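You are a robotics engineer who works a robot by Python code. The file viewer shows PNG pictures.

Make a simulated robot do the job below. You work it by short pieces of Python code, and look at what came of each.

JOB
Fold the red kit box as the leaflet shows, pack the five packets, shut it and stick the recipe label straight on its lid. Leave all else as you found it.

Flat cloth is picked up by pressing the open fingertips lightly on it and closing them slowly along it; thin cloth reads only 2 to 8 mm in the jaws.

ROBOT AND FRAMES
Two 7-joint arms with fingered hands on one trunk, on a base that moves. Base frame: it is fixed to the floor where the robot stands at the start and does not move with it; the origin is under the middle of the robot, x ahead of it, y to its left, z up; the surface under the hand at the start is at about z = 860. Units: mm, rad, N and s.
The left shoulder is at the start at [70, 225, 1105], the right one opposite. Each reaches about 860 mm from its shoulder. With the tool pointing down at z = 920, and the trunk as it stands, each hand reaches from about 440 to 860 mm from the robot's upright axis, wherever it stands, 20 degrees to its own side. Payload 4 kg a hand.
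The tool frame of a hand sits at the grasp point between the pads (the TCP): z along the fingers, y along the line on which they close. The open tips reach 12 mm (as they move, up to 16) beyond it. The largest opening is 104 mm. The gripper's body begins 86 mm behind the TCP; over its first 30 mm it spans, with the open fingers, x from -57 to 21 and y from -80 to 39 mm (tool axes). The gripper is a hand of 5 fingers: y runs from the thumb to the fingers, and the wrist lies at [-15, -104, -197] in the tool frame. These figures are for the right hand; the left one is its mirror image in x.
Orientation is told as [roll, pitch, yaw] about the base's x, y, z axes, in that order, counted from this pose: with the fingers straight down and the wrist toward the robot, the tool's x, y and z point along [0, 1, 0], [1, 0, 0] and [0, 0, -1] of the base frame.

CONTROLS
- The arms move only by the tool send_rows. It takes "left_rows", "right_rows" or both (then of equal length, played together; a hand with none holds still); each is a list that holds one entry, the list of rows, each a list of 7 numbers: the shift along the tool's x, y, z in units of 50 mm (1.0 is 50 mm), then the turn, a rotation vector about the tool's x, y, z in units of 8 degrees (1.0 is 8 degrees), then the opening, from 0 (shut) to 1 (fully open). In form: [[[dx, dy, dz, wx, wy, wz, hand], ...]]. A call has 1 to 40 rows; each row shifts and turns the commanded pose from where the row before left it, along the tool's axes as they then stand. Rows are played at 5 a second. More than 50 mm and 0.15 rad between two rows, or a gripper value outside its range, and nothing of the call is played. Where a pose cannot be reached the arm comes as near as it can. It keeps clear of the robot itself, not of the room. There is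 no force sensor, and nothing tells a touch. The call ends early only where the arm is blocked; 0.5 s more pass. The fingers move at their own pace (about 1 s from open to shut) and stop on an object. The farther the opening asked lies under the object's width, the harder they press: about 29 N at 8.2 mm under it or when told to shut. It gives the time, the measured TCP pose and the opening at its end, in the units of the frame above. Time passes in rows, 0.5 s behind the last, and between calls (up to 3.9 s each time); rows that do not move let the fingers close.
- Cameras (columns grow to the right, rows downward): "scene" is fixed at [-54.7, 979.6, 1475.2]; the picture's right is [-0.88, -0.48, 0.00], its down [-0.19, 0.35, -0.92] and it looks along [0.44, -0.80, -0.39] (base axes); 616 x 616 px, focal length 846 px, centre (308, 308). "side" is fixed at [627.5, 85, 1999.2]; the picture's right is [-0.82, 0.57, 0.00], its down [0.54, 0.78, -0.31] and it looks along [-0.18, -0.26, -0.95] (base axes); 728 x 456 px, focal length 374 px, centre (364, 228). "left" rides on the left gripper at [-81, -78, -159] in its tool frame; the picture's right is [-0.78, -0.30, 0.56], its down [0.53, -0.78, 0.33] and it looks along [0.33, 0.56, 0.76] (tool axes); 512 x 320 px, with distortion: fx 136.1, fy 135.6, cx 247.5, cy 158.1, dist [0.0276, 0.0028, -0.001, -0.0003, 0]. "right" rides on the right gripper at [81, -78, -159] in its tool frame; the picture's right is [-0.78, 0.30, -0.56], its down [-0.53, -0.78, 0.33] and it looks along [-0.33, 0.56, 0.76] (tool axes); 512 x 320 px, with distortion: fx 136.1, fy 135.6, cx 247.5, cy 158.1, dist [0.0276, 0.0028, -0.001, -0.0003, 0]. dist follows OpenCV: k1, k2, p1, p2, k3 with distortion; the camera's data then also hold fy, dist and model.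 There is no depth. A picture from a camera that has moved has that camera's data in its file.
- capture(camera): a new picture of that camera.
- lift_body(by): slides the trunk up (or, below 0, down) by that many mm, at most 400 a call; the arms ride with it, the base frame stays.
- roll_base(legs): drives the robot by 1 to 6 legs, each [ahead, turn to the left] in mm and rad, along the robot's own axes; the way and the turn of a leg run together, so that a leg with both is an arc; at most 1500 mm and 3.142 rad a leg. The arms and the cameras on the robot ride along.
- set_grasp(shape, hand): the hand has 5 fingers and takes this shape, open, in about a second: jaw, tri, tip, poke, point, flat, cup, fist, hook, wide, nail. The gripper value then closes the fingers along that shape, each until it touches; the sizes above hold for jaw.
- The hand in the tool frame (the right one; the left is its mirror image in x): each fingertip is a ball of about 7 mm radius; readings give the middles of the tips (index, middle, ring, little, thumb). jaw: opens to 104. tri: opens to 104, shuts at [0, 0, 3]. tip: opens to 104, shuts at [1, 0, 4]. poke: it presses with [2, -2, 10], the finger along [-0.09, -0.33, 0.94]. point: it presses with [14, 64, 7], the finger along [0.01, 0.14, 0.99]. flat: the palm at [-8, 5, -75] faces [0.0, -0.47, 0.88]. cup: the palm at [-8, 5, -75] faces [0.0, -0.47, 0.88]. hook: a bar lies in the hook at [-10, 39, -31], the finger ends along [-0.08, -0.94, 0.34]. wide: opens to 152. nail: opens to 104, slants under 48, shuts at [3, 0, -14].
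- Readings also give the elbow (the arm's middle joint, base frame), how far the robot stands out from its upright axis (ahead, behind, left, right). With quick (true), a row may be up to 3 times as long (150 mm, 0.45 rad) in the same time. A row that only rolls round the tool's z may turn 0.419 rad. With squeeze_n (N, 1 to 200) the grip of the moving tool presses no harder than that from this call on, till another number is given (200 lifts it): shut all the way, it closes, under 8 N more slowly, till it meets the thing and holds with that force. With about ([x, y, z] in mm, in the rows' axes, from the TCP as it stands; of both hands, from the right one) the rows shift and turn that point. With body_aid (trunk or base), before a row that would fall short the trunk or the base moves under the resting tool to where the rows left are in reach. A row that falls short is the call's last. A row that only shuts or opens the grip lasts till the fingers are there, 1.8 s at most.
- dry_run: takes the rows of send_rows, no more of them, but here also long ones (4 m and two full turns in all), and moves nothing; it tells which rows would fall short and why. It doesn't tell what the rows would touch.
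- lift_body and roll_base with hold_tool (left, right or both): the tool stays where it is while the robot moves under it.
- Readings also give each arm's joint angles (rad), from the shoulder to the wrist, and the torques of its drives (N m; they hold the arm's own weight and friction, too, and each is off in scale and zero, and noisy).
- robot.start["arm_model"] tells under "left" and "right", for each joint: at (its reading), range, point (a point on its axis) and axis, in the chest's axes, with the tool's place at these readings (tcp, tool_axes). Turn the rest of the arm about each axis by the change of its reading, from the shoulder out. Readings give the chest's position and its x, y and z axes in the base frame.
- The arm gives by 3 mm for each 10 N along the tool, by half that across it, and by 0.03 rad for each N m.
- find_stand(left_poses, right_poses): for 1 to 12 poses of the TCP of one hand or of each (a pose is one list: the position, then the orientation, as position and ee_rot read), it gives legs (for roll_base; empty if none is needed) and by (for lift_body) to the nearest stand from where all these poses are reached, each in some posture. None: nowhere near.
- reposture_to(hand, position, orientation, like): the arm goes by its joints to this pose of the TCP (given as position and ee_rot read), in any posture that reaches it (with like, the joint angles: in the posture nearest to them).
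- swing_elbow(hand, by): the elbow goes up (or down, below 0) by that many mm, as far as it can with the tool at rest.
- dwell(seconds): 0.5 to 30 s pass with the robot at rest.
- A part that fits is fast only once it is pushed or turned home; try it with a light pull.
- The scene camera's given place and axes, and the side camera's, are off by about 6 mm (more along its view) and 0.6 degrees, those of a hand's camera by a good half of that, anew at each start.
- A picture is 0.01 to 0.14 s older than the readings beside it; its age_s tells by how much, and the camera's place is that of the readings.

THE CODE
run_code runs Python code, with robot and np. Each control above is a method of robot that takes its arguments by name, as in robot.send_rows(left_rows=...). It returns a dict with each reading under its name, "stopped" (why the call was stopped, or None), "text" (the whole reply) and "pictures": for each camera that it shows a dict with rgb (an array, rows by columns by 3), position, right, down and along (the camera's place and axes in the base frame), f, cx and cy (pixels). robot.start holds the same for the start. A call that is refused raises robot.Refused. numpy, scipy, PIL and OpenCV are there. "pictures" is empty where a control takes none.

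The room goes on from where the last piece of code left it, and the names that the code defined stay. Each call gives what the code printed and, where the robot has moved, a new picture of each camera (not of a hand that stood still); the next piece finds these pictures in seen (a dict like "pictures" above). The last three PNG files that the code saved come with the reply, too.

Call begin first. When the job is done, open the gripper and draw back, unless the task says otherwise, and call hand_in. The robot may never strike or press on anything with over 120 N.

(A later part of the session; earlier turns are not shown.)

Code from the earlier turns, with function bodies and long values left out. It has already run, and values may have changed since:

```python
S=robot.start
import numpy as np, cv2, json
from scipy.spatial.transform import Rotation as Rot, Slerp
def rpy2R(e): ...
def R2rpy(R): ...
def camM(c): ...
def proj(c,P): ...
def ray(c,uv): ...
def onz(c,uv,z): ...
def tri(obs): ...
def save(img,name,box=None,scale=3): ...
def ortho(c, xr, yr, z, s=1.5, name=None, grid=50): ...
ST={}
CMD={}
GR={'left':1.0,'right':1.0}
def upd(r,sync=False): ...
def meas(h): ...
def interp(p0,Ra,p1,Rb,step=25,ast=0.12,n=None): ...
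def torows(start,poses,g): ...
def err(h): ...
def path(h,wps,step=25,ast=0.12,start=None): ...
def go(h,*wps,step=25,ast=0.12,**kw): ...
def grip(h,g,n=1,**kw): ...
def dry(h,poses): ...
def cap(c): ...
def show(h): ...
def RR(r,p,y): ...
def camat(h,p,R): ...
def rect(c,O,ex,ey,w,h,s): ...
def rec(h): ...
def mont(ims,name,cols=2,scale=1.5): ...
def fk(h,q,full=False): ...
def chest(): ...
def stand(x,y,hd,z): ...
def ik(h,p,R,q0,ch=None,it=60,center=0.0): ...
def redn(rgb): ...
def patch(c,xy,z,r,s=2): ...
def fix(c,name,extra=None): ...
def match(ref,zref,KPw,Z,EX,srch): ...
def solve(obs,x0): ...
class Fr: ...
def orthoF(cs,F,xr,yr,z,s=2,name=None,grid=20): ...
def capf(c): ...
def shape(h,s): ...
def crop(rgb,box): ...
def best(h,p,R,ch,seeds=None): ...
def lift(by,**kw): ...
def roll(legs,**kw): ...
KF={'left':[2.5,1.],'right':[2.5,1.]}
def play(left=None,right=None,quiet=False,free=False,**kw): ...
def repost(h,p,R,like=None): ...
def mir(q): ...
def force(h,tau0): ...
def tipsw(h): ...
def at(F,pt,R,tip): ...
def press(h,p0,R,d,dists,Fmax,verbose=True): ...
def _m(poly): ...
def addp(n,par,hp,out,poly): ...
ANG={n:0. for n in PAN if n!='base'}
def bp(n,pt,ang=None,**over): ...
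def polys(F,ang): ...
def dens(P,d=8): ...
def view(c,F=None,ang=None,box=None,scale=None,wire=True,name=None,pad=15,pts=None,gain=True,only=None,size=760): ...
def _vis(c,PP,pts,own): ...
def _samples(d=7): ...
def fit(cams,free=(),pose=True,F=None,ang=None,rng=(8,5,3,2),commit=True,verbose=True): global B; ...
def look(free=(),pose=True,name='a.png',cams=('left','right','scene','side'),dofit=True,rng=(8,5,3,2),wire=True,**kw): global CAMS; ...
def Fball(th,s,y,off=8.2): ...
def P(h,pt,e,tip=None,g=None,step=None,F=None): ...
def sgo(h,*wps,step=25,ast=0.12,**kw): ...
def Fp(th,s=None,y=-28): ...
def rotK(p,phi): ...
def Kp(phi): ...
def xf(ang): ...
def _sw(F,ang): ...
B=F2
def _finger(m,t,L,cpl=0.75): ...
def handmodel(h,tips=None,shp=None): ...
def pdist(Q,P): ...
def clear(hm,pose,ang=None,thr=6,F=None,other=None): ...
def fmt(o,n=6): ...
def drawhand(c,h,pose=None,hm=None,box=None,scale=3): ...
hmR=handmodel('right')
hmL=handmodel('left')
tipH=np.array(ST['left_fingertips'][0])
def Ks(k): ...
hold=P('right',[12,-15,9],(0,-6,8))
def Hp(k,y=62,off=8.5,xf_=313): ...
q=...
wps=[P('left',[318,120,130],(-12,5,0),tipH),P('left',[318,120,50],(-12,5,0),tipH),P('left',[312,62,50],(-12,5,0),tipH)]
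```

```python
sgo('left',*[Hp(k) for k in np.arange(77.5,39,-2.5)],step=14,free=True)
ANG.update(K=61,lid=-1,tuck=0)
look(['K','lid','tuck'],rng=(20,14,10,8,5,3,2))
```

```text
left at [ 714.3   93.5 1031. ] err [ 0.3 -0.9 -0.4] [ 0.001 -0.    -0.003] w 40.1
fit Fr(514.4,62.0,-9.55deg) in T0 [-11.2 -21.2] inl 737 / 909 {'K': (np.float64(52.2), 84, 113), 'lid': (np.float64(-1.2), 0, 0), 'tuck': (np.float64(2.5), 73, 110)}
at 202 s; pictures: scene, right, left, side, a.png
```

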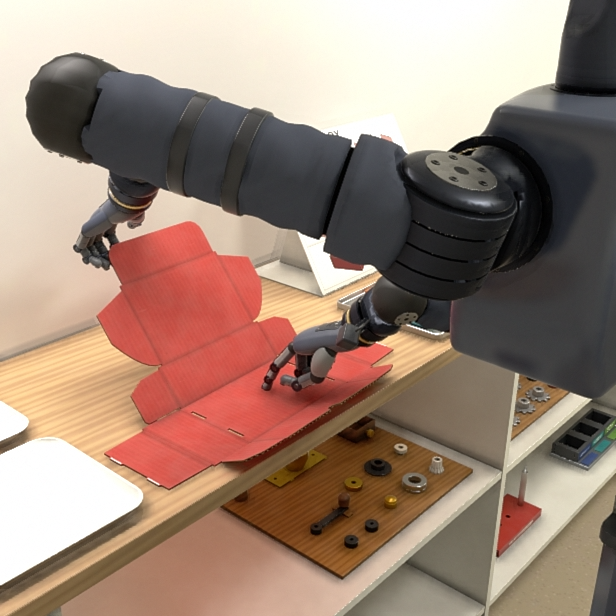

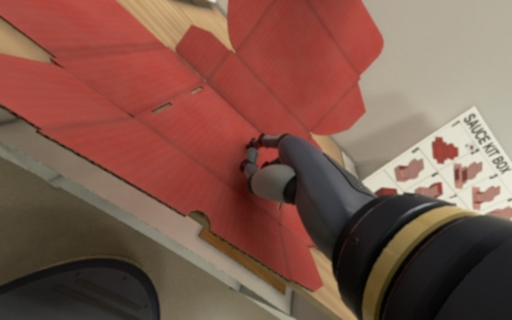

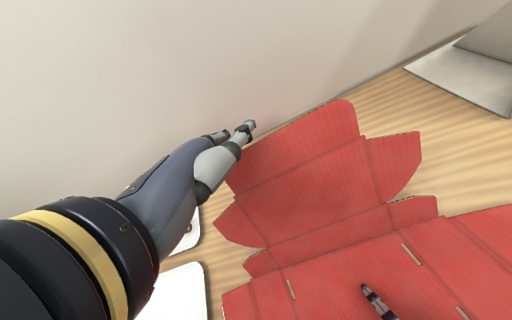

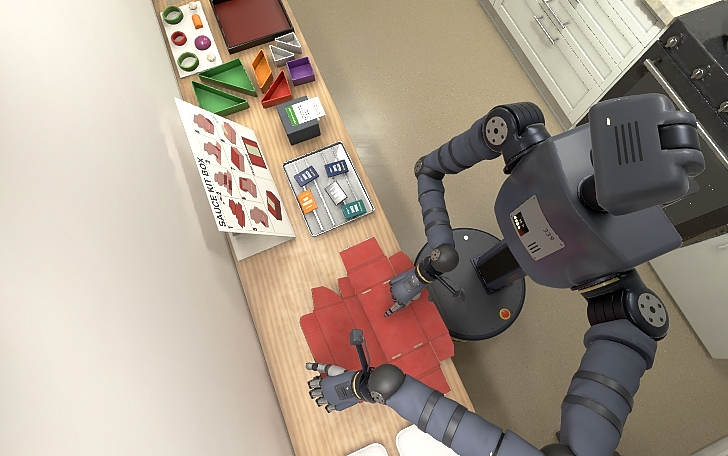

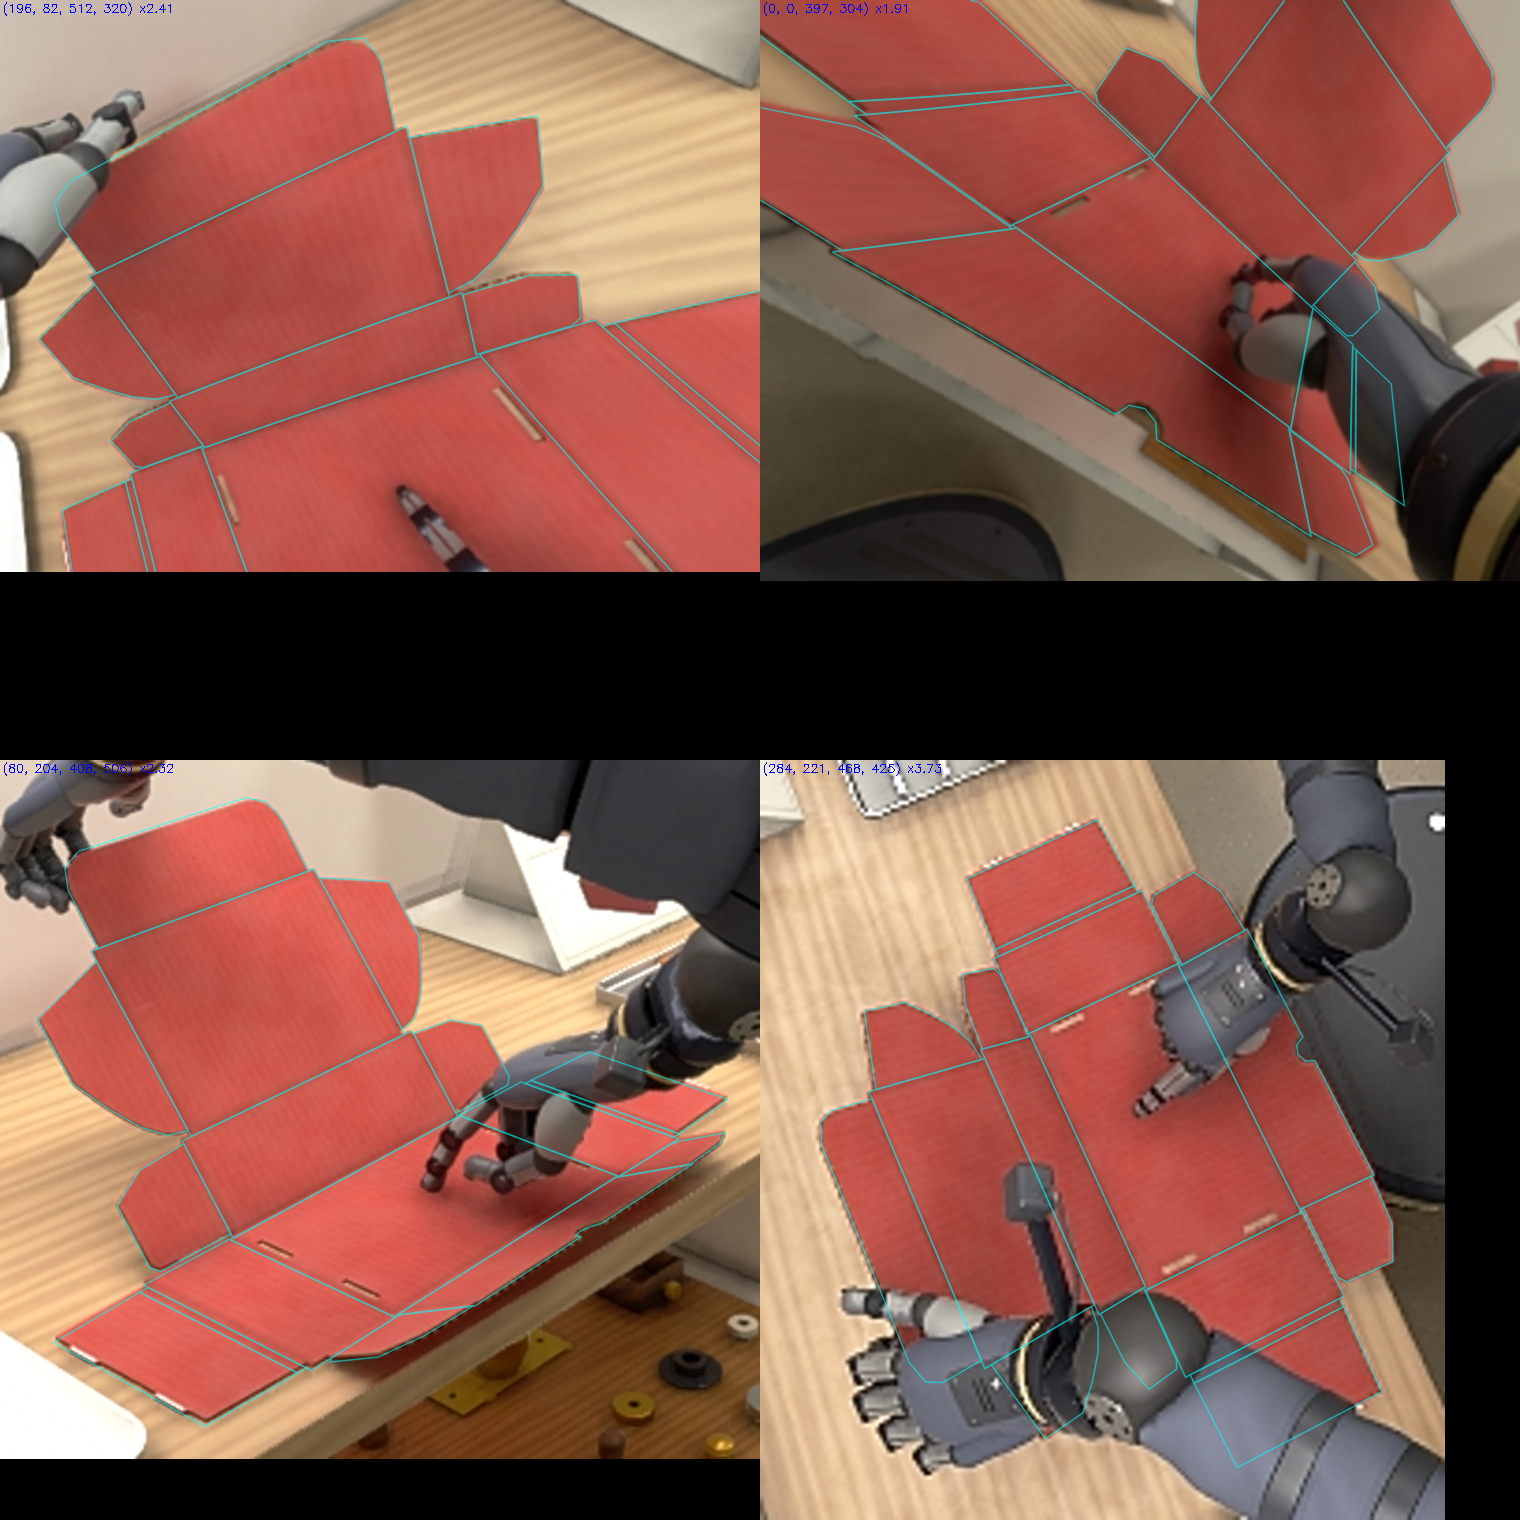

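```python
sgo('left',*[Hp(k) for k in np.arange(38.5,31,-1.5)],step=14,free=True)
look(['K','lid','tuck'],rng=(20,14,10,8,5,3,2),cams=('scene','side','right'))
print(fmt(clear(hmL,meas('left'),None,40)))
```

```text
left at [747.9  90.5 995.4] err [-0.6  1.1 -0.6] [-0.002 -0.008  0.001] w 40.1
fit Fr(514.7,61.6,-9.67deg) in T0 [-10.8 -21.5] inl 669 / 776 {'K': (np.float64(49.6), 83, 88), 'lid': (np.float64(-1.8), 0, 0), 'tuck': (np.float64(3.4), 65, 84)}
th1/tuck:-8 th2/tuck:-6 th3/tuck:17 palm/tuck:18 idx1/tuck:24 mid1/tuck:30
at 203 s; pictures: scene, left, side, a.png
```

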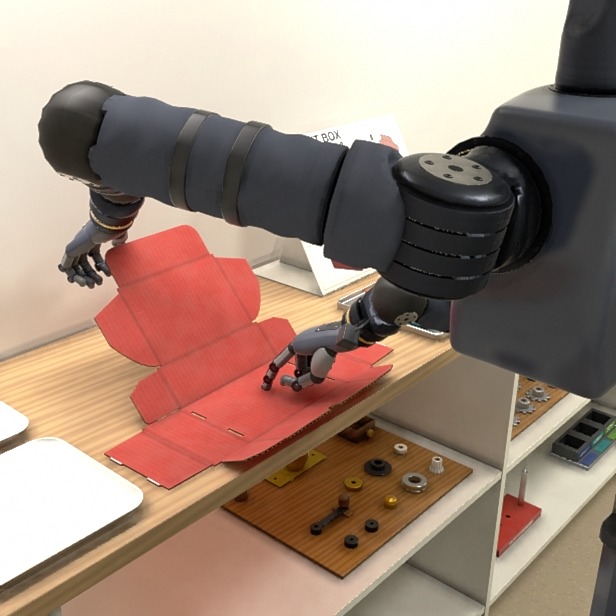

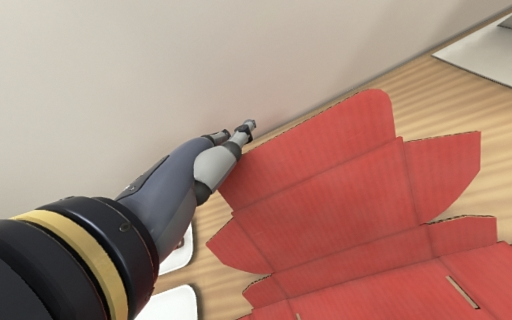

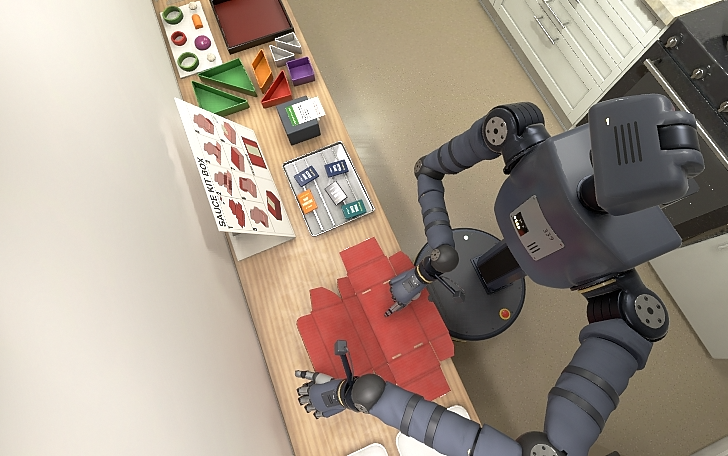

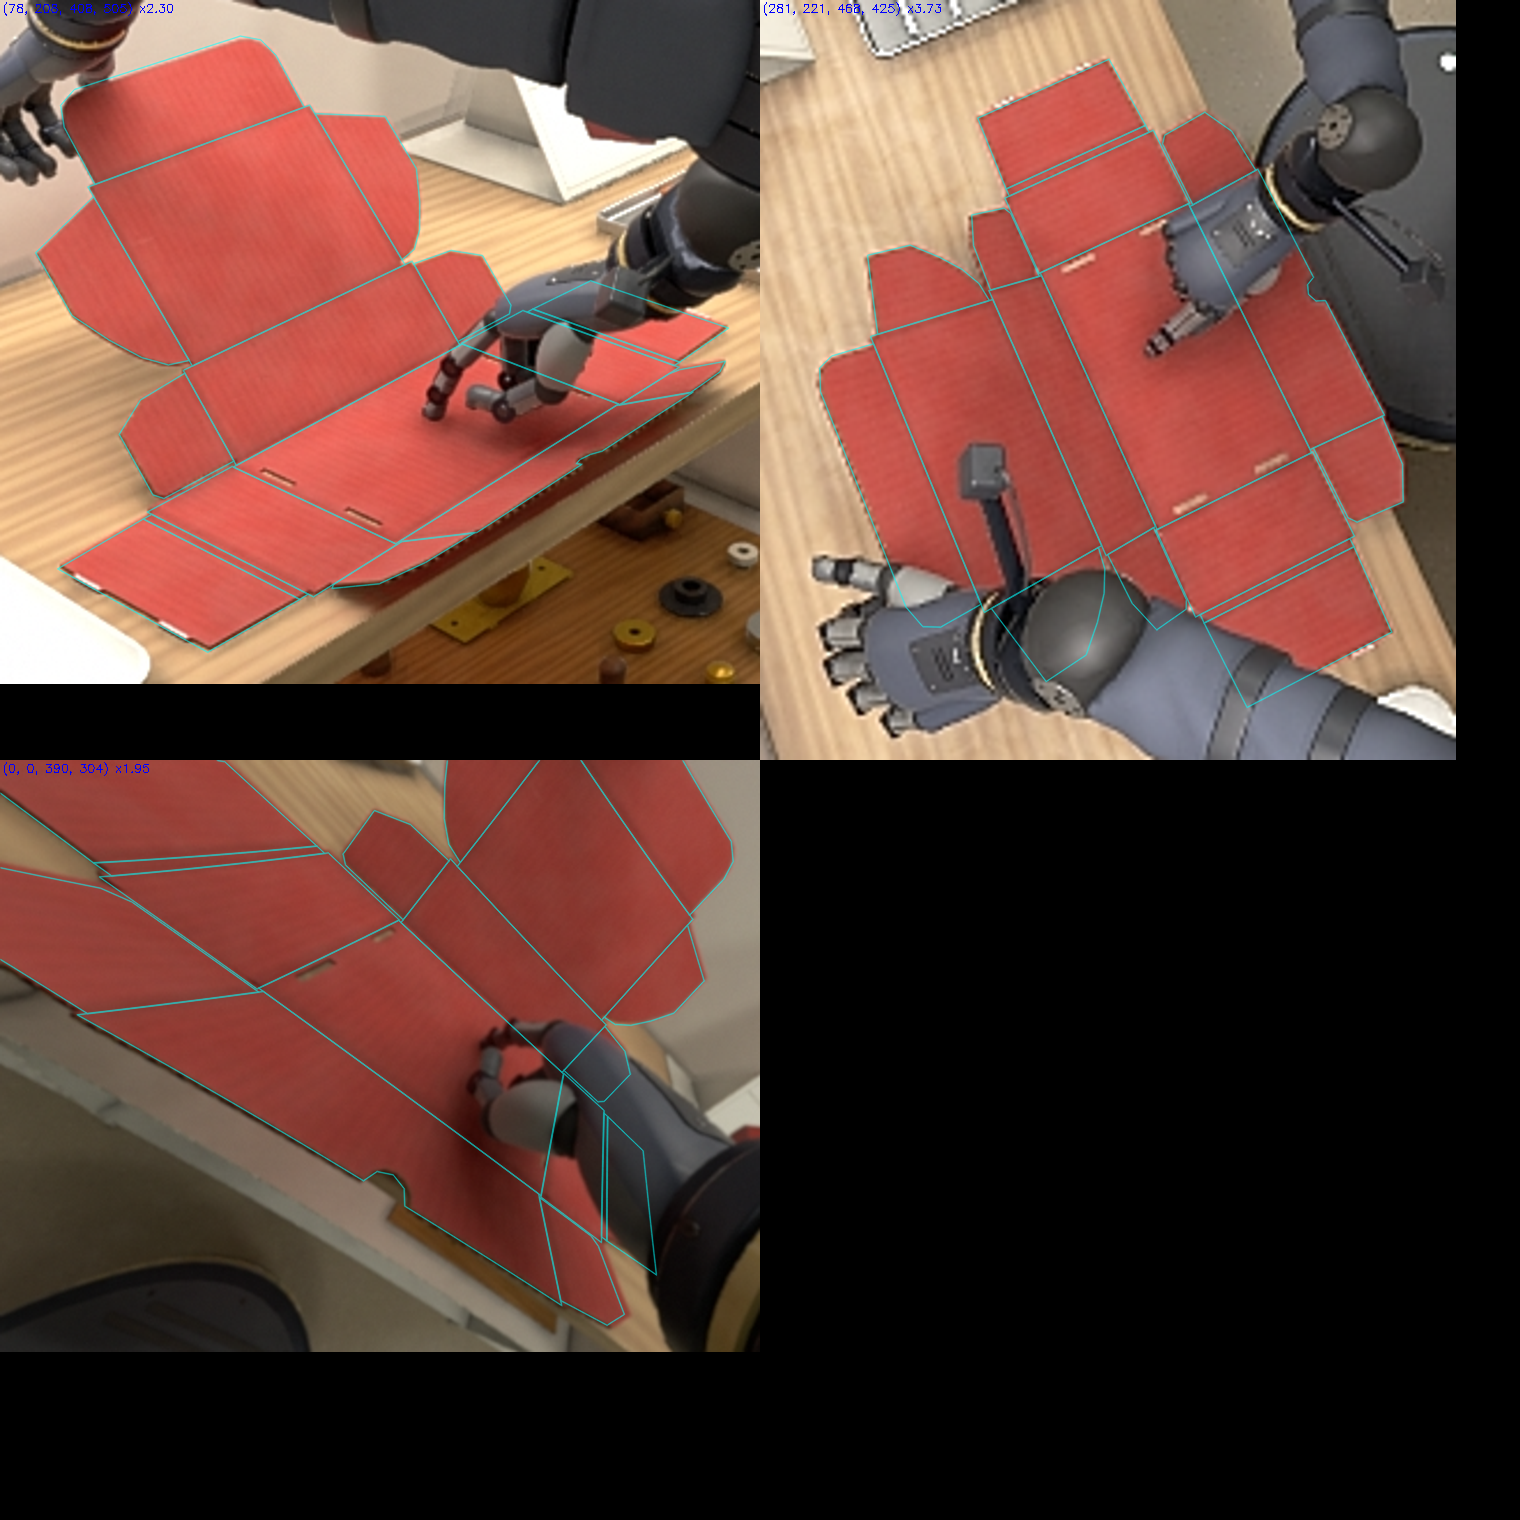

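```python
sgo('left',*[Hp(k) for k in (35,38,41)],step=14)
for pt,e in(([-20,-30,9],(0,-8,8)),([-28,-30,9],(0,-10,8)),([-15,-30,9],(0,-12,0))):
    w=P('right',pt,e); print(pt,e,fmt(clear(hmR,w,{'K':127,'lid':16,'tuck':4},20),9))
hold=P('right',[-20,-30,9],(0,-10,8))
def Ks(k):
    f=np.clip((k-17)/26,0,1); return {'K':k,'lid':-2.5+15.5*f+np.interp(k,[85,127],[0,3]),'tuck':3*f}
def Hp2(k,y=62,off=8.5,xf_=313):
    return P('left',bp('tuck',[xf_,y,-off],**Ks(k)),(np.interp(k,[60,100],[-12,-5]),np.interp(k,[17,30,60,127],[5,5,0,45]),0),tipH)
q=ST['left_joint angles']
for k in(45,60,75,90,100,110,120,127):
    w=Hp2(k); q,er,mar,_=ik('left',w[0],w[1],q,None,40,0.2)
    print(k,np.round(B.b(w[0]+w[1]@tipH)),round(er,1),np.round(mar,2),fmt(clear(hmL,w,Ks(k),15,other=(hmR,hold)),8))
```

```text
left at [ 709.9   95.2 1034.9] err [ 0.8 -0.  -0.6] [-0.     0.003  0.002] w 40.1
[-20, -30, 9] (0, -8, 8) idx3/base:-0 idx3/table:2 wrist/tuck:4 th1/F:5 th2/F:7 th3/F:8 palm/lid:10 mid1/lid:13 ring1/lid:13
[-28, -30, 9] (0, -10, 8) th1/F:-2 idx3/base:-0 th2/F:-0 idx3/table:2 th3/F:2 mid2/F:10 mid3/F:10 ring2/F:12 ring3/F:12
[-15, -30, 9] (0, -12, 0) idx3/base:-0 th1/F:0 th2/F:2 idx3/table:2 th3/F:7 th2/base:10 th3/base:10 mid2/F:11 mid3/F:11
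45 [214.  62. 198.] 0.0 [1.3  1.06 0.81 0.87 1.72 1.   1.73] idx3/tuck:0 ring3/tuck:2 mid3/tuck:7 th2/tuck:11 th3/tuck:12 idx2/tuck:13 ring2/tuck:14
60 [159.  62. 229.] 0.0 [1.33 1.16 0.94 0.61 1.82 0.84 1.61] ring3/tuck:-0 idx3/tuck:0 mid3/tuck:6 th2/tuck:12 th3/tuck:13 ring2/tuck:14 idx2/tuck:15
75 [ 97.  62. 245.] 0.0 [1.25 1.17 0.98 0.51 1.58 0.66 1.61] ring3/tuck:-3 idx3/tuck:0 mid3/tuck:2 ring2/tuck:12
90 [ 31.  62. 244.] 0.0 [1.16 1.17 0.94 0.43 1.36 0.58 1.56] mid3/tuck:-2 ring3/tuck:-2 idx3/tuck:0 ring2/tuck:10 mid2/tuck:14
100 [-12.  62. 234.] 0.0 [1.12 1.17 0.9  0.37 1.24 0.56 1.52] mid3/tuck:-4 ring3/tuck:-1 idx3/tuck:0 ring2/tuck:9 mid2/tuck:10 idx2/tuck:14
110 [-53.  62. 215.] 0.0 [1.15 1.18 0.89 0.31 1.16 0.56 1.48] mid3/tuck:-6 ring3/tuck:-0 idx3/tuck:0 mid2/tuck:4 ring2/tuck:6 idx2/tuck:10
120 [-90.  62. 189.] 0.0 [1.21 1.18 0.87 0.26 1.12 0.58 1.45] mid3/tuck:-7 mid2/tuck:-2 ring3/tuck:-0 idx3/tuck:0 ring2/tuck:2 idx2/tuck:5
127 [-113.   62.  168.] 0.0 [1.27 1.18 0.85 0.24 1.11 0.6  1.43] mid3/tuck:-8 mid2/tuck:-6 ring3/tuck:-1 ring2/tuck:-0 idx3/tuck:0 idx2/tuck:1 mid1/tuck:15
at 206 s; pictures: scene, left, side
```

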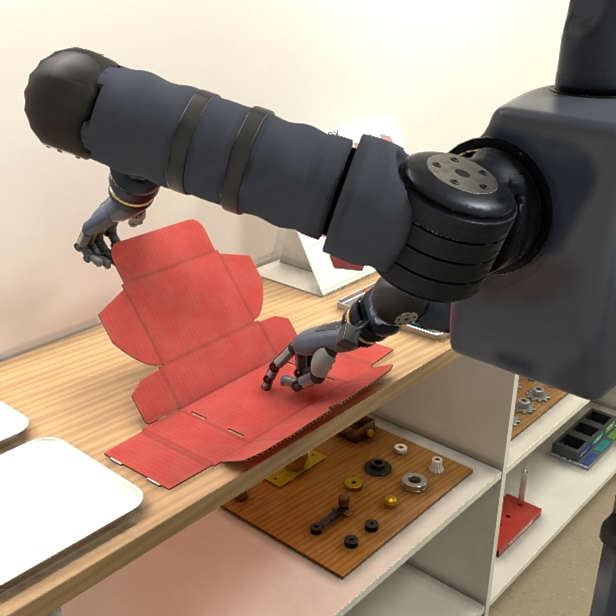

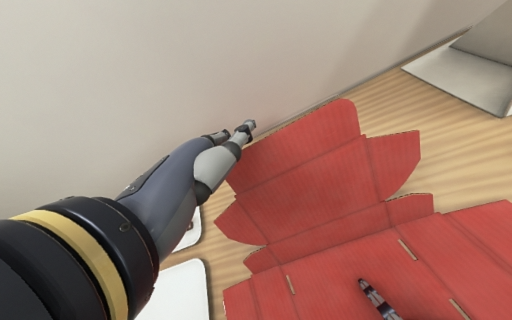

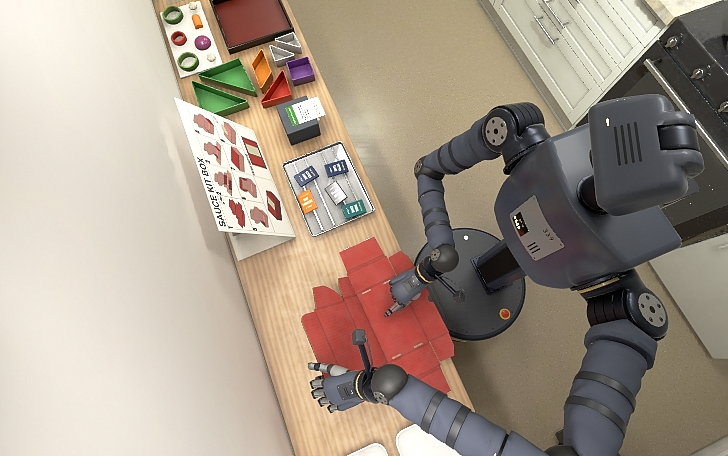

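```python
sgo('right',P('right',[12,-15,10.5],(0,-6,8)),P('right',[-18,-30,10],(0,-8,8)),P('right',[-18,-30,3.5],(0,-8,8)),step=4,ast=0.08)
def Hp2(k,y=62,xf_=311):
    return P('left',bp('tuck',[xf_,y,-np.interp(k,[60,120],[8.5,15])],**Ks(k)),(np.interp(k,[60,100],[-12,-5]),np.interp(k,[17,30,60,127],[5,5,0,38]),0),tipH)
sgo('left',*[Hp2(k) for k in np.arange(43,118.1,2.5)],step=14)
ANG.update(Ks(118))
look(['K','lid','tuck'],rng=(14,10,8,5,3,2),cams=('scene','side','right','left'))
upd(robot.dwell(seconds=2))
sgo('left',*[Hp2(k) for k in np.arange(115.5,61,-2.5)],step=14,free=True)
ANG.update(K=78,lid=0,tuck=2)
look(['K','lid','tuck'],rng=(20,14,10,8,5,3,2),name='b.png'); print(fmt(clear(hmL,meas('left'),None,40)))
```

```text
right at [428.1  23.3 858. ] err [-1.1  0.1  3.3] [-0.    -0.006  0.001] w 0.1
left at [ 413.2  147.6 1060.3] err [ 1.3 -0.5 -1.4] [ 0.001 -0.003 -0.001] w 39.3
fit Fr(513.2,61.6,-9.26deg) in T0 [-12.3 -21.7] inl 890 / 972 {'K': (np.float64(123.0), 108, 114), 'lid': (np.float64(9.2), 0, 0), 'tuck': (np.float64(3.3), 87, 92)}
left at [ 635.4  110.8 1073.2] err [ 1.2  2.  -1. ] [ 0.001 -0.001 -0.002] w 39.9
fit Fr(512.2,61.4,-9.36deg) in T0 [-13.2 -22.1] inl 864 / 989 {'K': (np.float64(88.0), 108, 112), 'lid': (np.float64(1.8), 0, 0), 'tuck': (np.float64(2.4), 87, 102)}
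th1/tuck:28
at 222 s; pictures: scene, right, left, side, a.png, b.png
```

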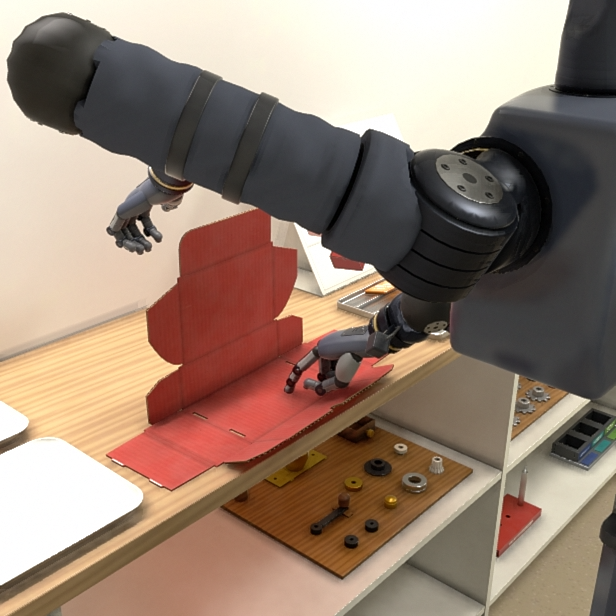

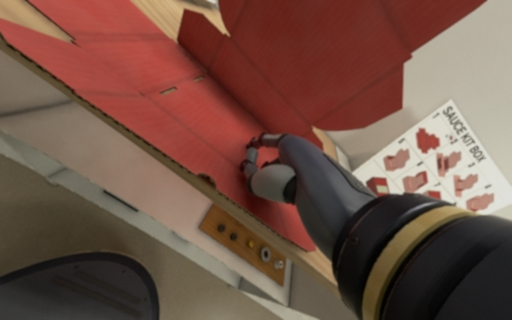

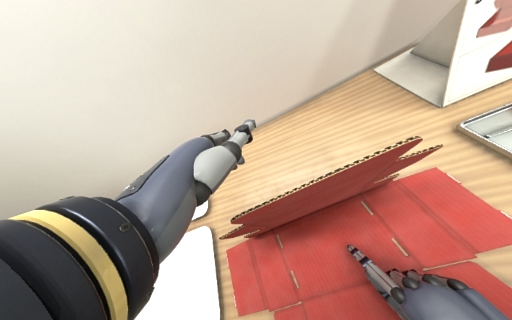

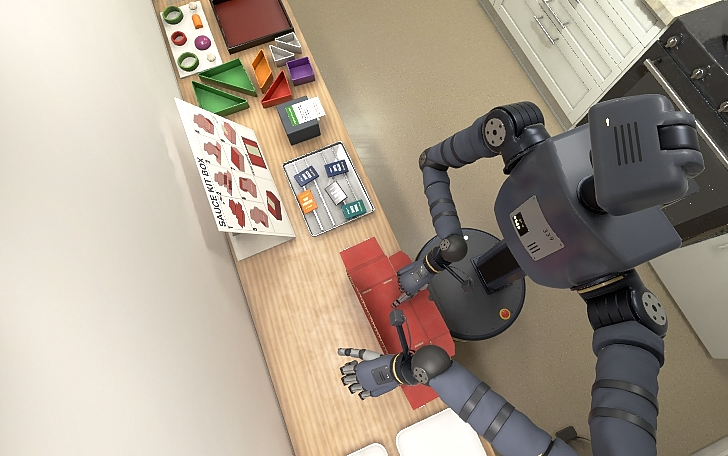

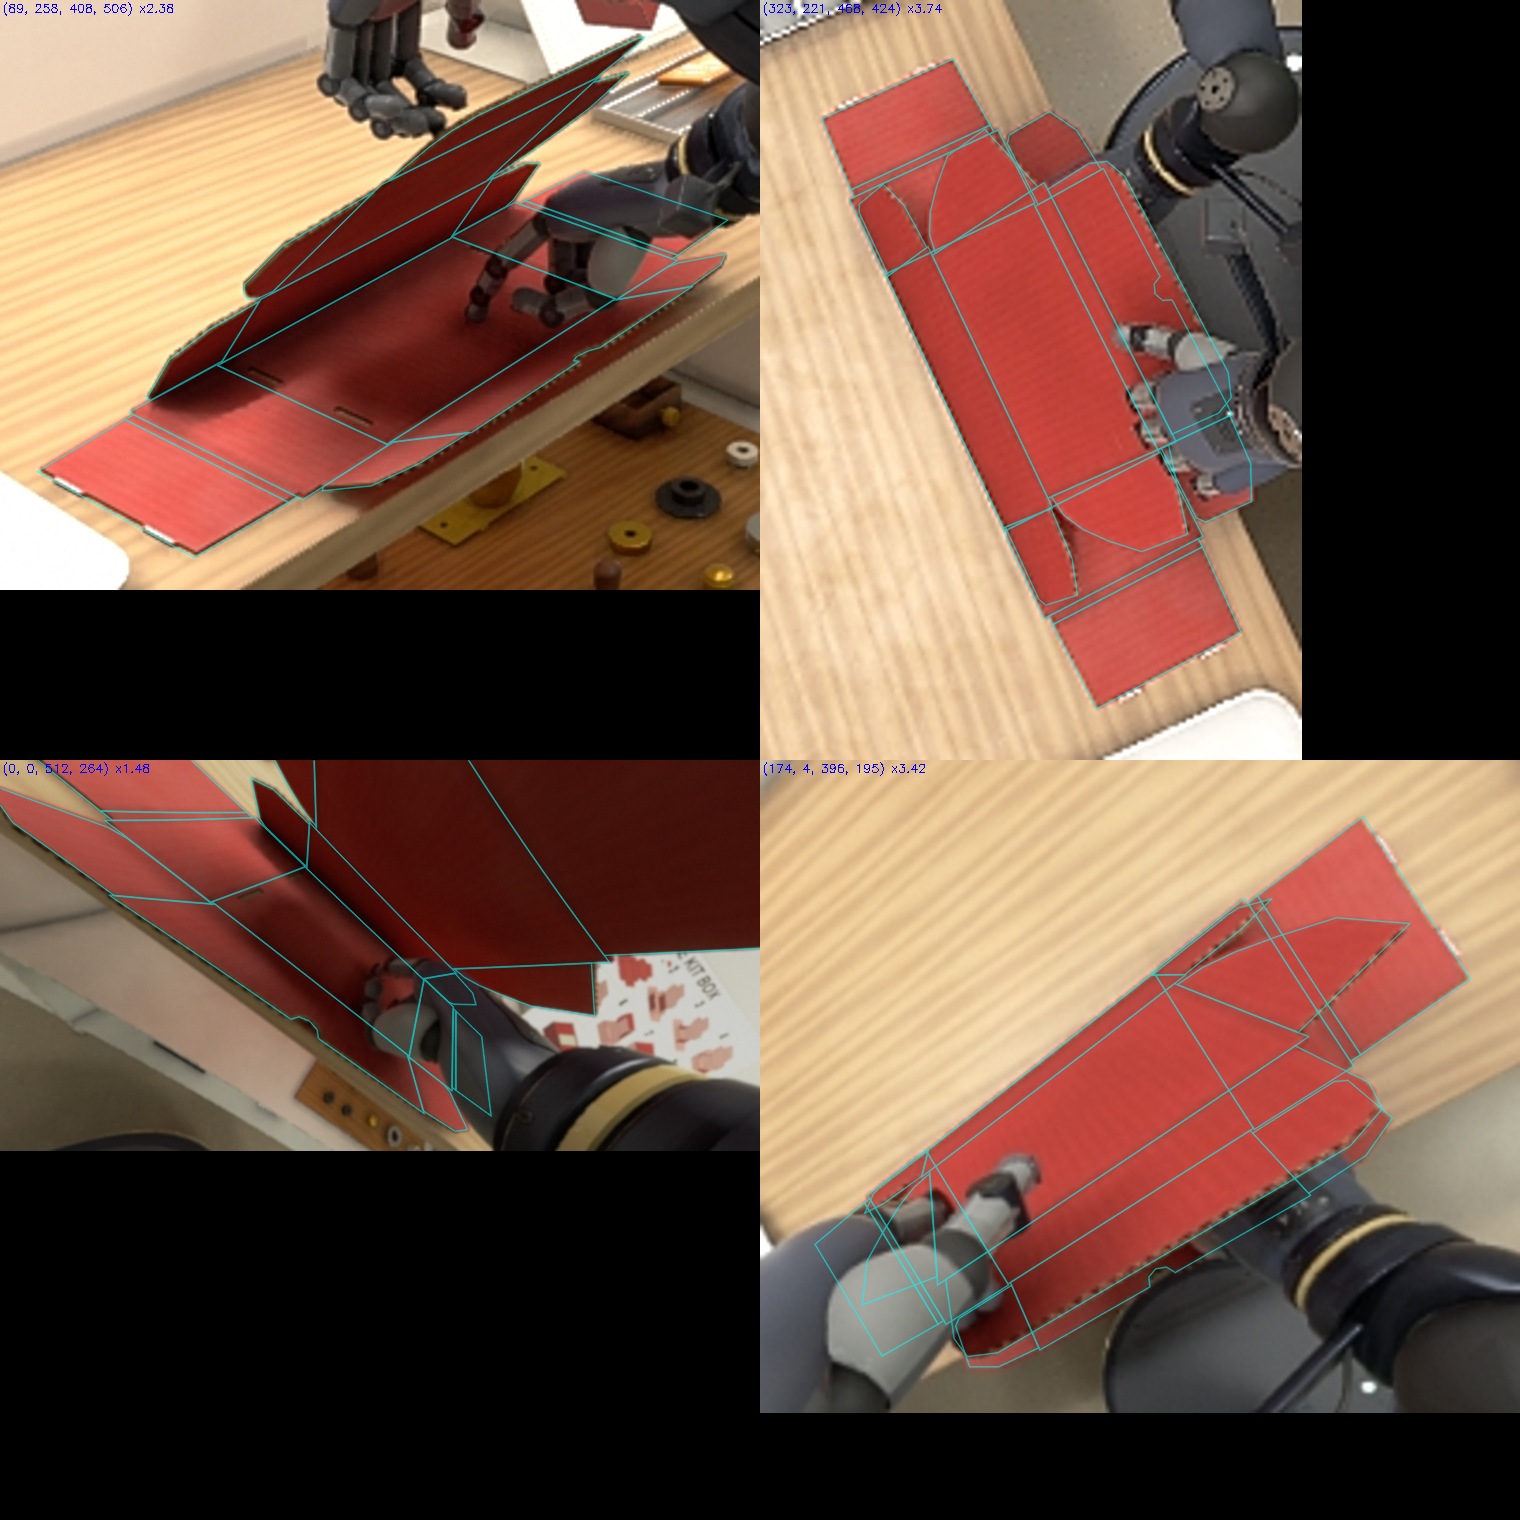

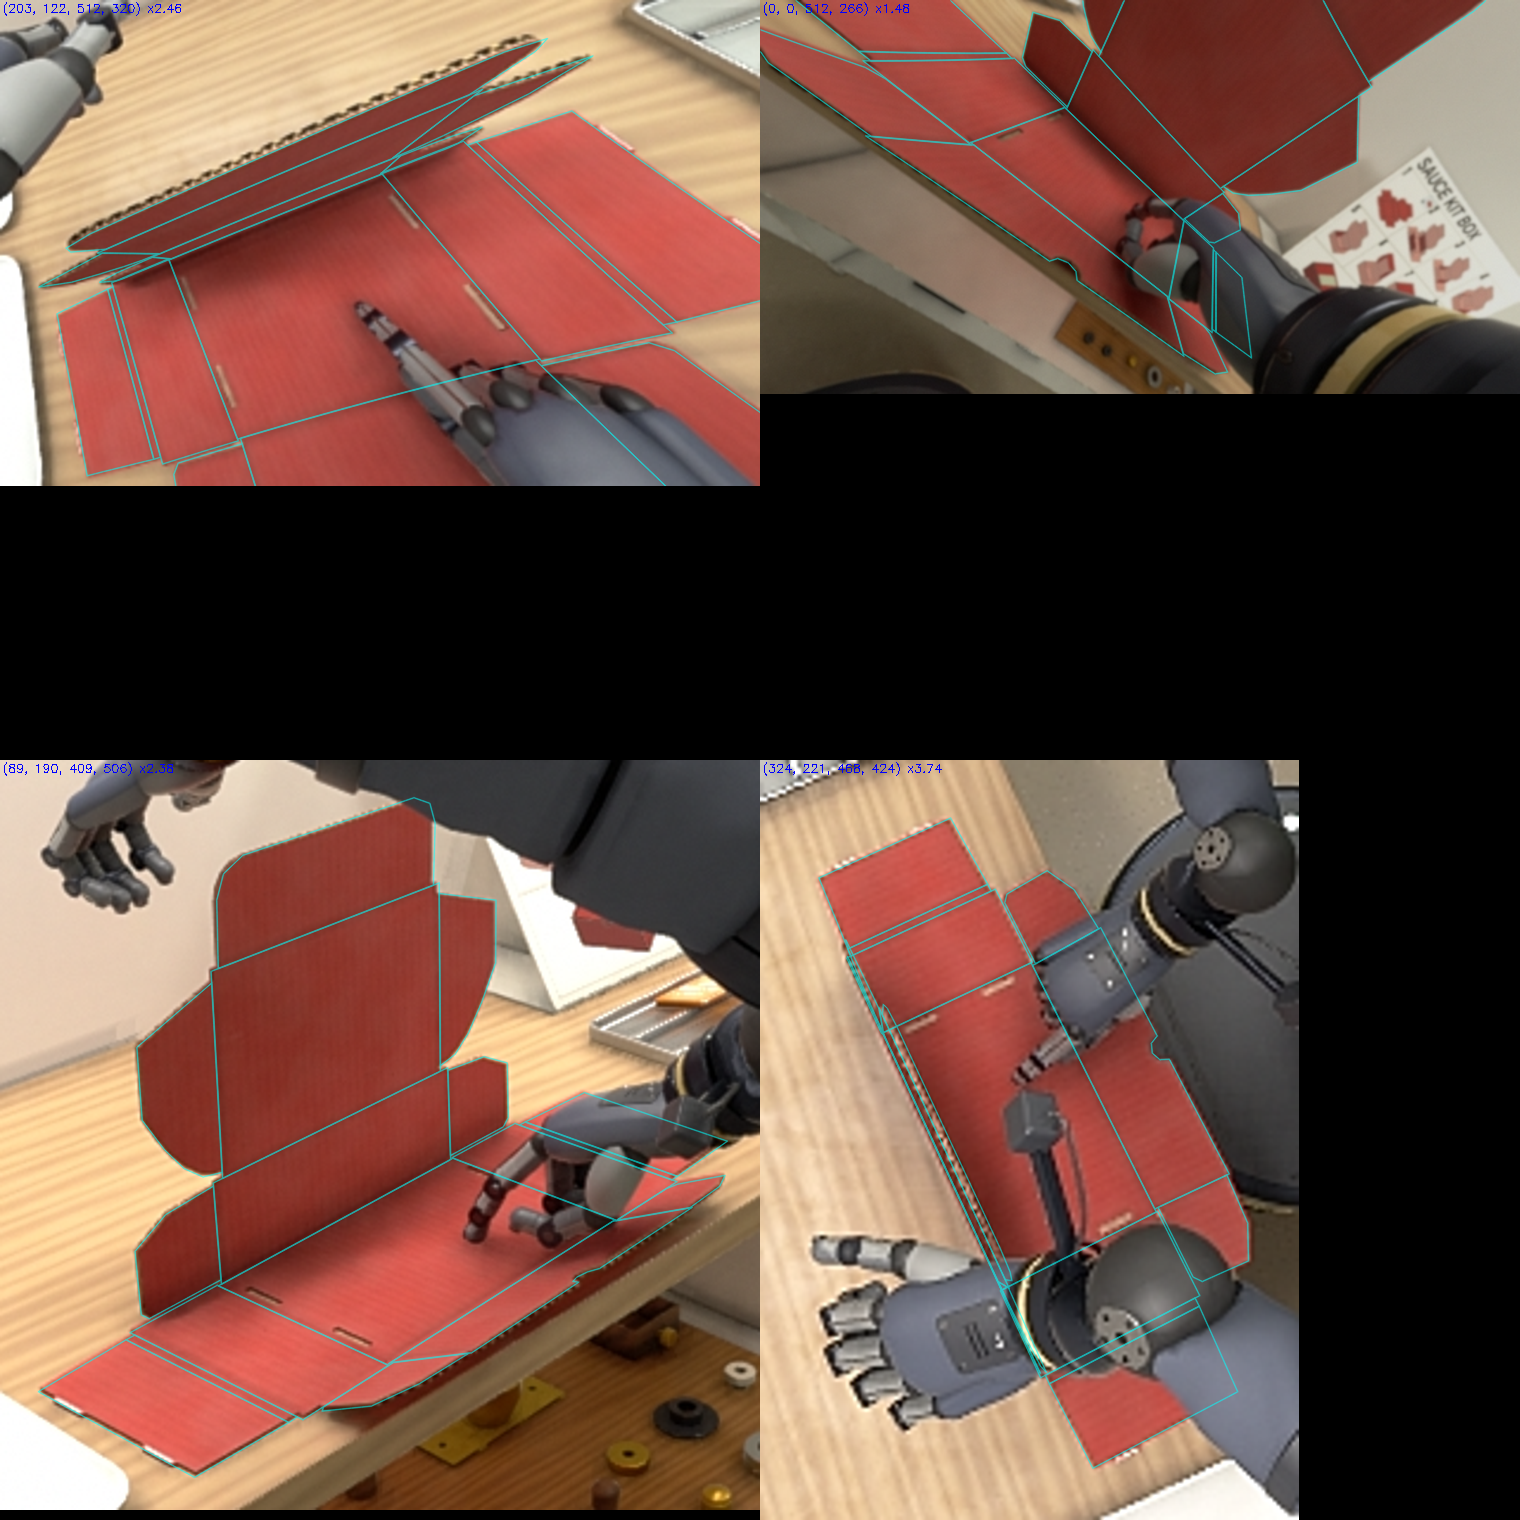

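```python
def check(h,wps,hm=None,thr=6,ang=None,other=True,step=15,ignore=()):
    hm=hm or handmodel(h); o='left' if h=='right' else 'right'; oth=(handmodel(o),meas(o)) if other else None; worst={}
    for k,w in enumerate(path(h,wps,step)):
        for d,p_,n in clear(hm,w,ang,thr,other=oth):
            if n not in ignore and d<worst.get((p_,n),(99,))[0]: worst[p_,n]=(d,k)
    s=' '.join('%s/%s:%.0f@%d'%(p_,n,d,k) for (p_,n),(d,k) in sorted(worst.items(),key=lambda a:a[1])[:8])
    print(h,'clearance:',s or 'ok'); return min([d for d,k in worst.values()]+[99])
def cgo(h,*wps,lim=1,thr=6,ignore=(),ang=None,**kw):
    if check(h,wps,thr=thr,ignore=ignore,ang=ang)<lim: raise RuntimeError('too close')
    return sgo(h,*wps,**kw)
sgo('right',P('right',[-18,-30,30],(0,-8,8)),step=6,free=True)
cgo('right',P('right',[-30,-50,70],(0,-8,20)),P('right',[-120,-70,90],(0,-30,40)),P('right',[-150,-50,60],(0,-40,45)),free=True)
p,R=CMD['left']
cgo('left',(p+[0,0,50],R),(B.w([60,250,300]),B.r(0,0,-45)),(B.w([-10,230,180]),B.r(0,0,-85)),free=True)
shape('left','jaw'); grip('left',0.8,2); hmL=handmodel('left')
for X,e in((0,(0,0,-88)),(4,(0,0,-85)),(-3,(0,0,-90))):
    print(X,e,fmt(clear(hmL,(B.w([X,45,13]),B.r(*e)),{'F':124},14),10))
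```

```text
right at [425.6  23.4 881.2] err [-1.3  0.8 -0. ] [-0.001  0.002 -0.002] w 0.2
right clearance: ok
right at [375.8 -16.4 918.1] err [ 51.  -13.7  38.6] [-0.154  0.32  -0.242] w 0.2
left clearance: ok
left at [ 539.2  289.4 1039.2] err [-0.6 -0.6 -0.8] [0.004 0.001 0.001] w 39.9
left at [ 539.6  289.4 1039.3] err [-0.  -0.4 -0.5] [0.003 0.002 0.003] w 83.8
0 (0, 0, -88) idx3/base:-1 th3/base:-1 mid3/base:-0 idx3/table:2 th3/table:2 mid3/table:2 ring3/base:2 ring3/table:5 th3/oL:7 th1/F:12
4 (0, 0, -85) idx3/base:-1 th3/base:-1 mid3/base:-0 idx3/table:2 th3/table:2 mid3/table:2 ring3/base:2 ring3/table:5 th3/oL:7 palm/lid:9
-3 (0, 0, -90) idx3/base:-1 th3/base:-1 mid3/base:-0 idx3/table:2 th3/table:2 mid3/table:2 ring3/base:2 ring3/table:5 th3/oL:7 idx1/F:11
at 231 s; pictures: scene, right, left, side
```

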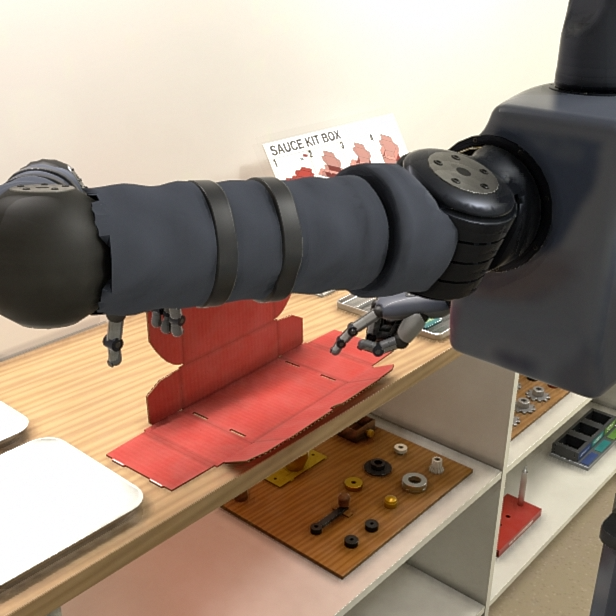

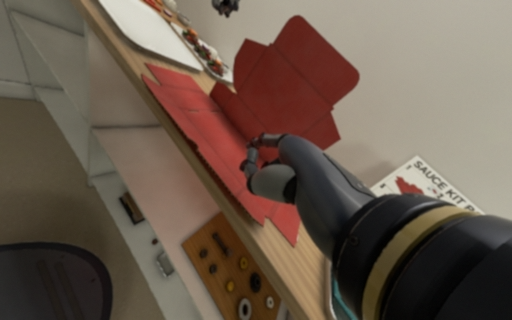

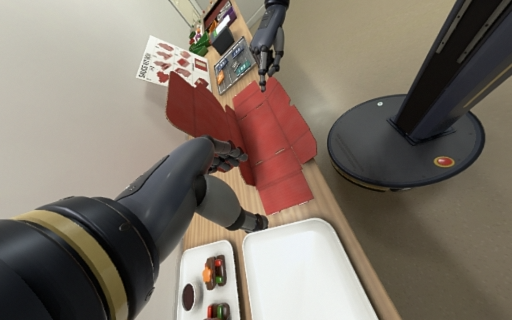

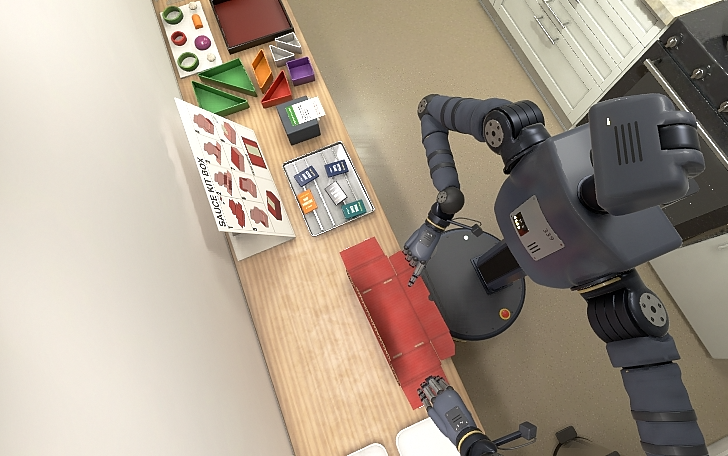

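```python
lib7=r'''
def play(left=None,right=None,quiet=False,free=False,tol=9,**kw):
    global LAST
    P_={h:list(v) for h,v in (('left',left),('right',right)) if v}
    L={h:sum(np.linalg.norm(a[0]-b[0]) for a,b in zip([CMD[h]]+list(v[:-1]),v)) for h,v in P_.items()}
    n=max(len(v) for v in P_.values())
    for h in P_: P_[h]+=[P_[h][-1]]*(n-len(P_[h]))
    for i in range(0,n,40):
        a={h+'_rows':[torows(CMD[h],P_[h][i:i+40],GR[h])] for h in P_}
        r=LAST=robot.send_rows(**a,**kw); upd(r)
        for h in P_: CMD[h]=tuple(P_[h][min(n,i+40)-1][:2]); GR[h]=a[h+'_rows'][0][-1][6]
        extra=[l for l in r['text'].split('\n') if l.split(':')[0] not in KNOWN and 'joints allow a turn' not in l]
        if extra: print('NOTE',extra)
        bad=[h for h in P_ if np.linalg.norm(err(h)[0])>(tol if not free else 9) or np.linalg.norm(err(h)[1])>0.08]
        if r.get('stopped') or bad or any('short' in l for l in extra):
            for h in P_: print(h,'err at stop',*err(h),ST[h+'_joint angles']); CMD[h]=meas(h); KF[h][0]=3.0
            raise RuntimeError('move ended short')
    for h in P_:
        if not quiet: print(h,'at',np.round(B.b(ST[h+'_position']),1),'err',np.round(B.R.T@err(h)[0],1),np.round(B.R.T@err(h)[1],3),'w',ST[h+'_gripper_width'])
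        KF[h][0]+=0.03+(L[h]*0.0012)**2
        if free is True or free==h:
            k=KF[h][0]/(KF[h][0]+2.5); KF[h][0]*=1-k
            p,R=meas(h); q,Q=CMD[h]
            CMD[h]=(q+k*(p-q),Rot.from_rotvec(k*Rot.from_matrix(R@Q.T).as_rotvec()).as_matrix()@Q)
    return r
KNOWN=set(S.keys())
'''
open('lib7.py','w').write(lib7); exec(lib7)
show('right'); CMD['right']=meas('right'); KF['right'][0]=3
p,R=CMD['right']
go('right',(p+[0,0,4],R),free=True); show('right')
wps=[P('right',[-150,-50,60],(0,-40,45))]
print(dry('right',path('right',wps)))
```

```text
right [376.1, -16.4, 918.1] [0.017, -0.342, 0.365] q [0.148, 0.859, -1.044, 2.508, -0.14, -1.007, 0.852] elbow [71.9, -355.9, 1029.0]
NOTE ['right hand out of reach, approached as far as the arm can: row 1 (row 1: joint 4 at its end (1 is at the shoulder); short by 4.0 mm and 0.0 rad)']
right err at stop [ 1.4 -1.  -3. ] [ 0.001 -0.002  0.   ] [0.154, 0.855, -1.044, 2.508, -0.136, -1.012, 0.848]
Traceback (most recent call last):
  File "code40", line 32, in <module>
    go('right',(p+[0,0,4],R),free=True); show('right')
    ~~^^^^^^^^^^^^^^^^^^^^^^^^^^^^^^^^^
RuntimeError: move ended short
at 232 s; pictures: scene, side
```

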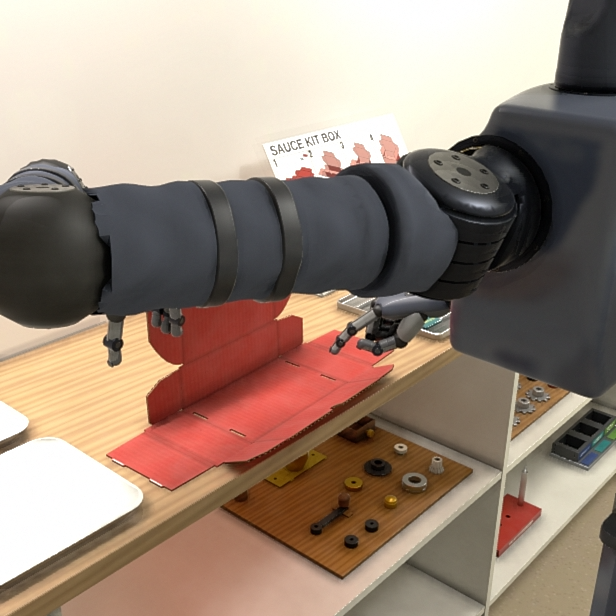

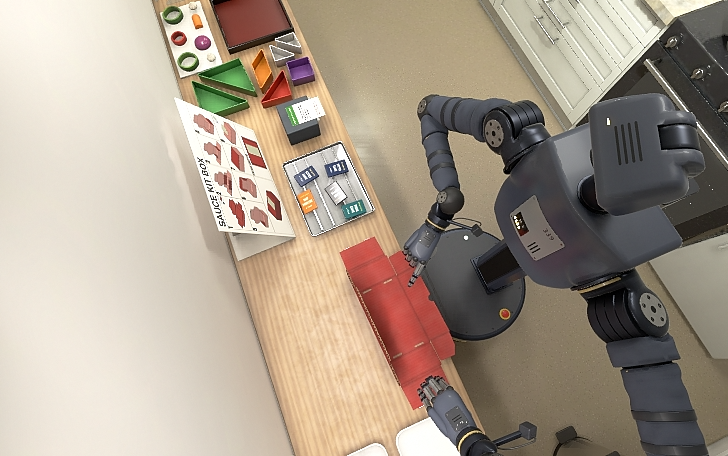

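```python
roll([[-70,0]]); KF['left'][0]=KF['right'][0]=3
print(B.b(tipsw('right')[0]))
cgo('right',P('right',[-165,-45,45],(0,-35,30)),free=True)
cgo('left',(B.w([-10,150,120]),B.r(0,0,-88)),(B.w([0,45,70]),B.r(0,0,-88)),free=True)
cgo('left',(B.w([0,45,24]),B.r(0,0,-88)),free=True,step=12)
look(['F','K'])
```

```text
base [-5.5, 129.7, -0.218] in T0 [-535.  -45.] -2.517648759114834
[-143.32938252  -55.10863256   80.76136375]
right clearance: ok
right at [-203.8  -82.4    8.5] err [-1.   0.2 -0.4] [-0.002 -0.     0.004] w 0.2
left clearance: ok
left at [-2.3 44.3 69. ] err [-2.3 -0.7 -1. ] [-0.001 -0.001 -0.001] w 83.4
left clearance: ok
left at [ 1.  43.4 25.3] err [ 1.  -1.6  1.3] [-0.001 -0.001 -0.001] w 83.4
fit Fr(512.6,60.4,-9.15deg) in T0 [-12.6 -23. ] inl 829 / 966 {'F': (np.float64(26.5), 156, 170), 'K': (np.float64(87.6), 39, 58)}
at 239 s; pictures: scene, right, left, side, a.png
```

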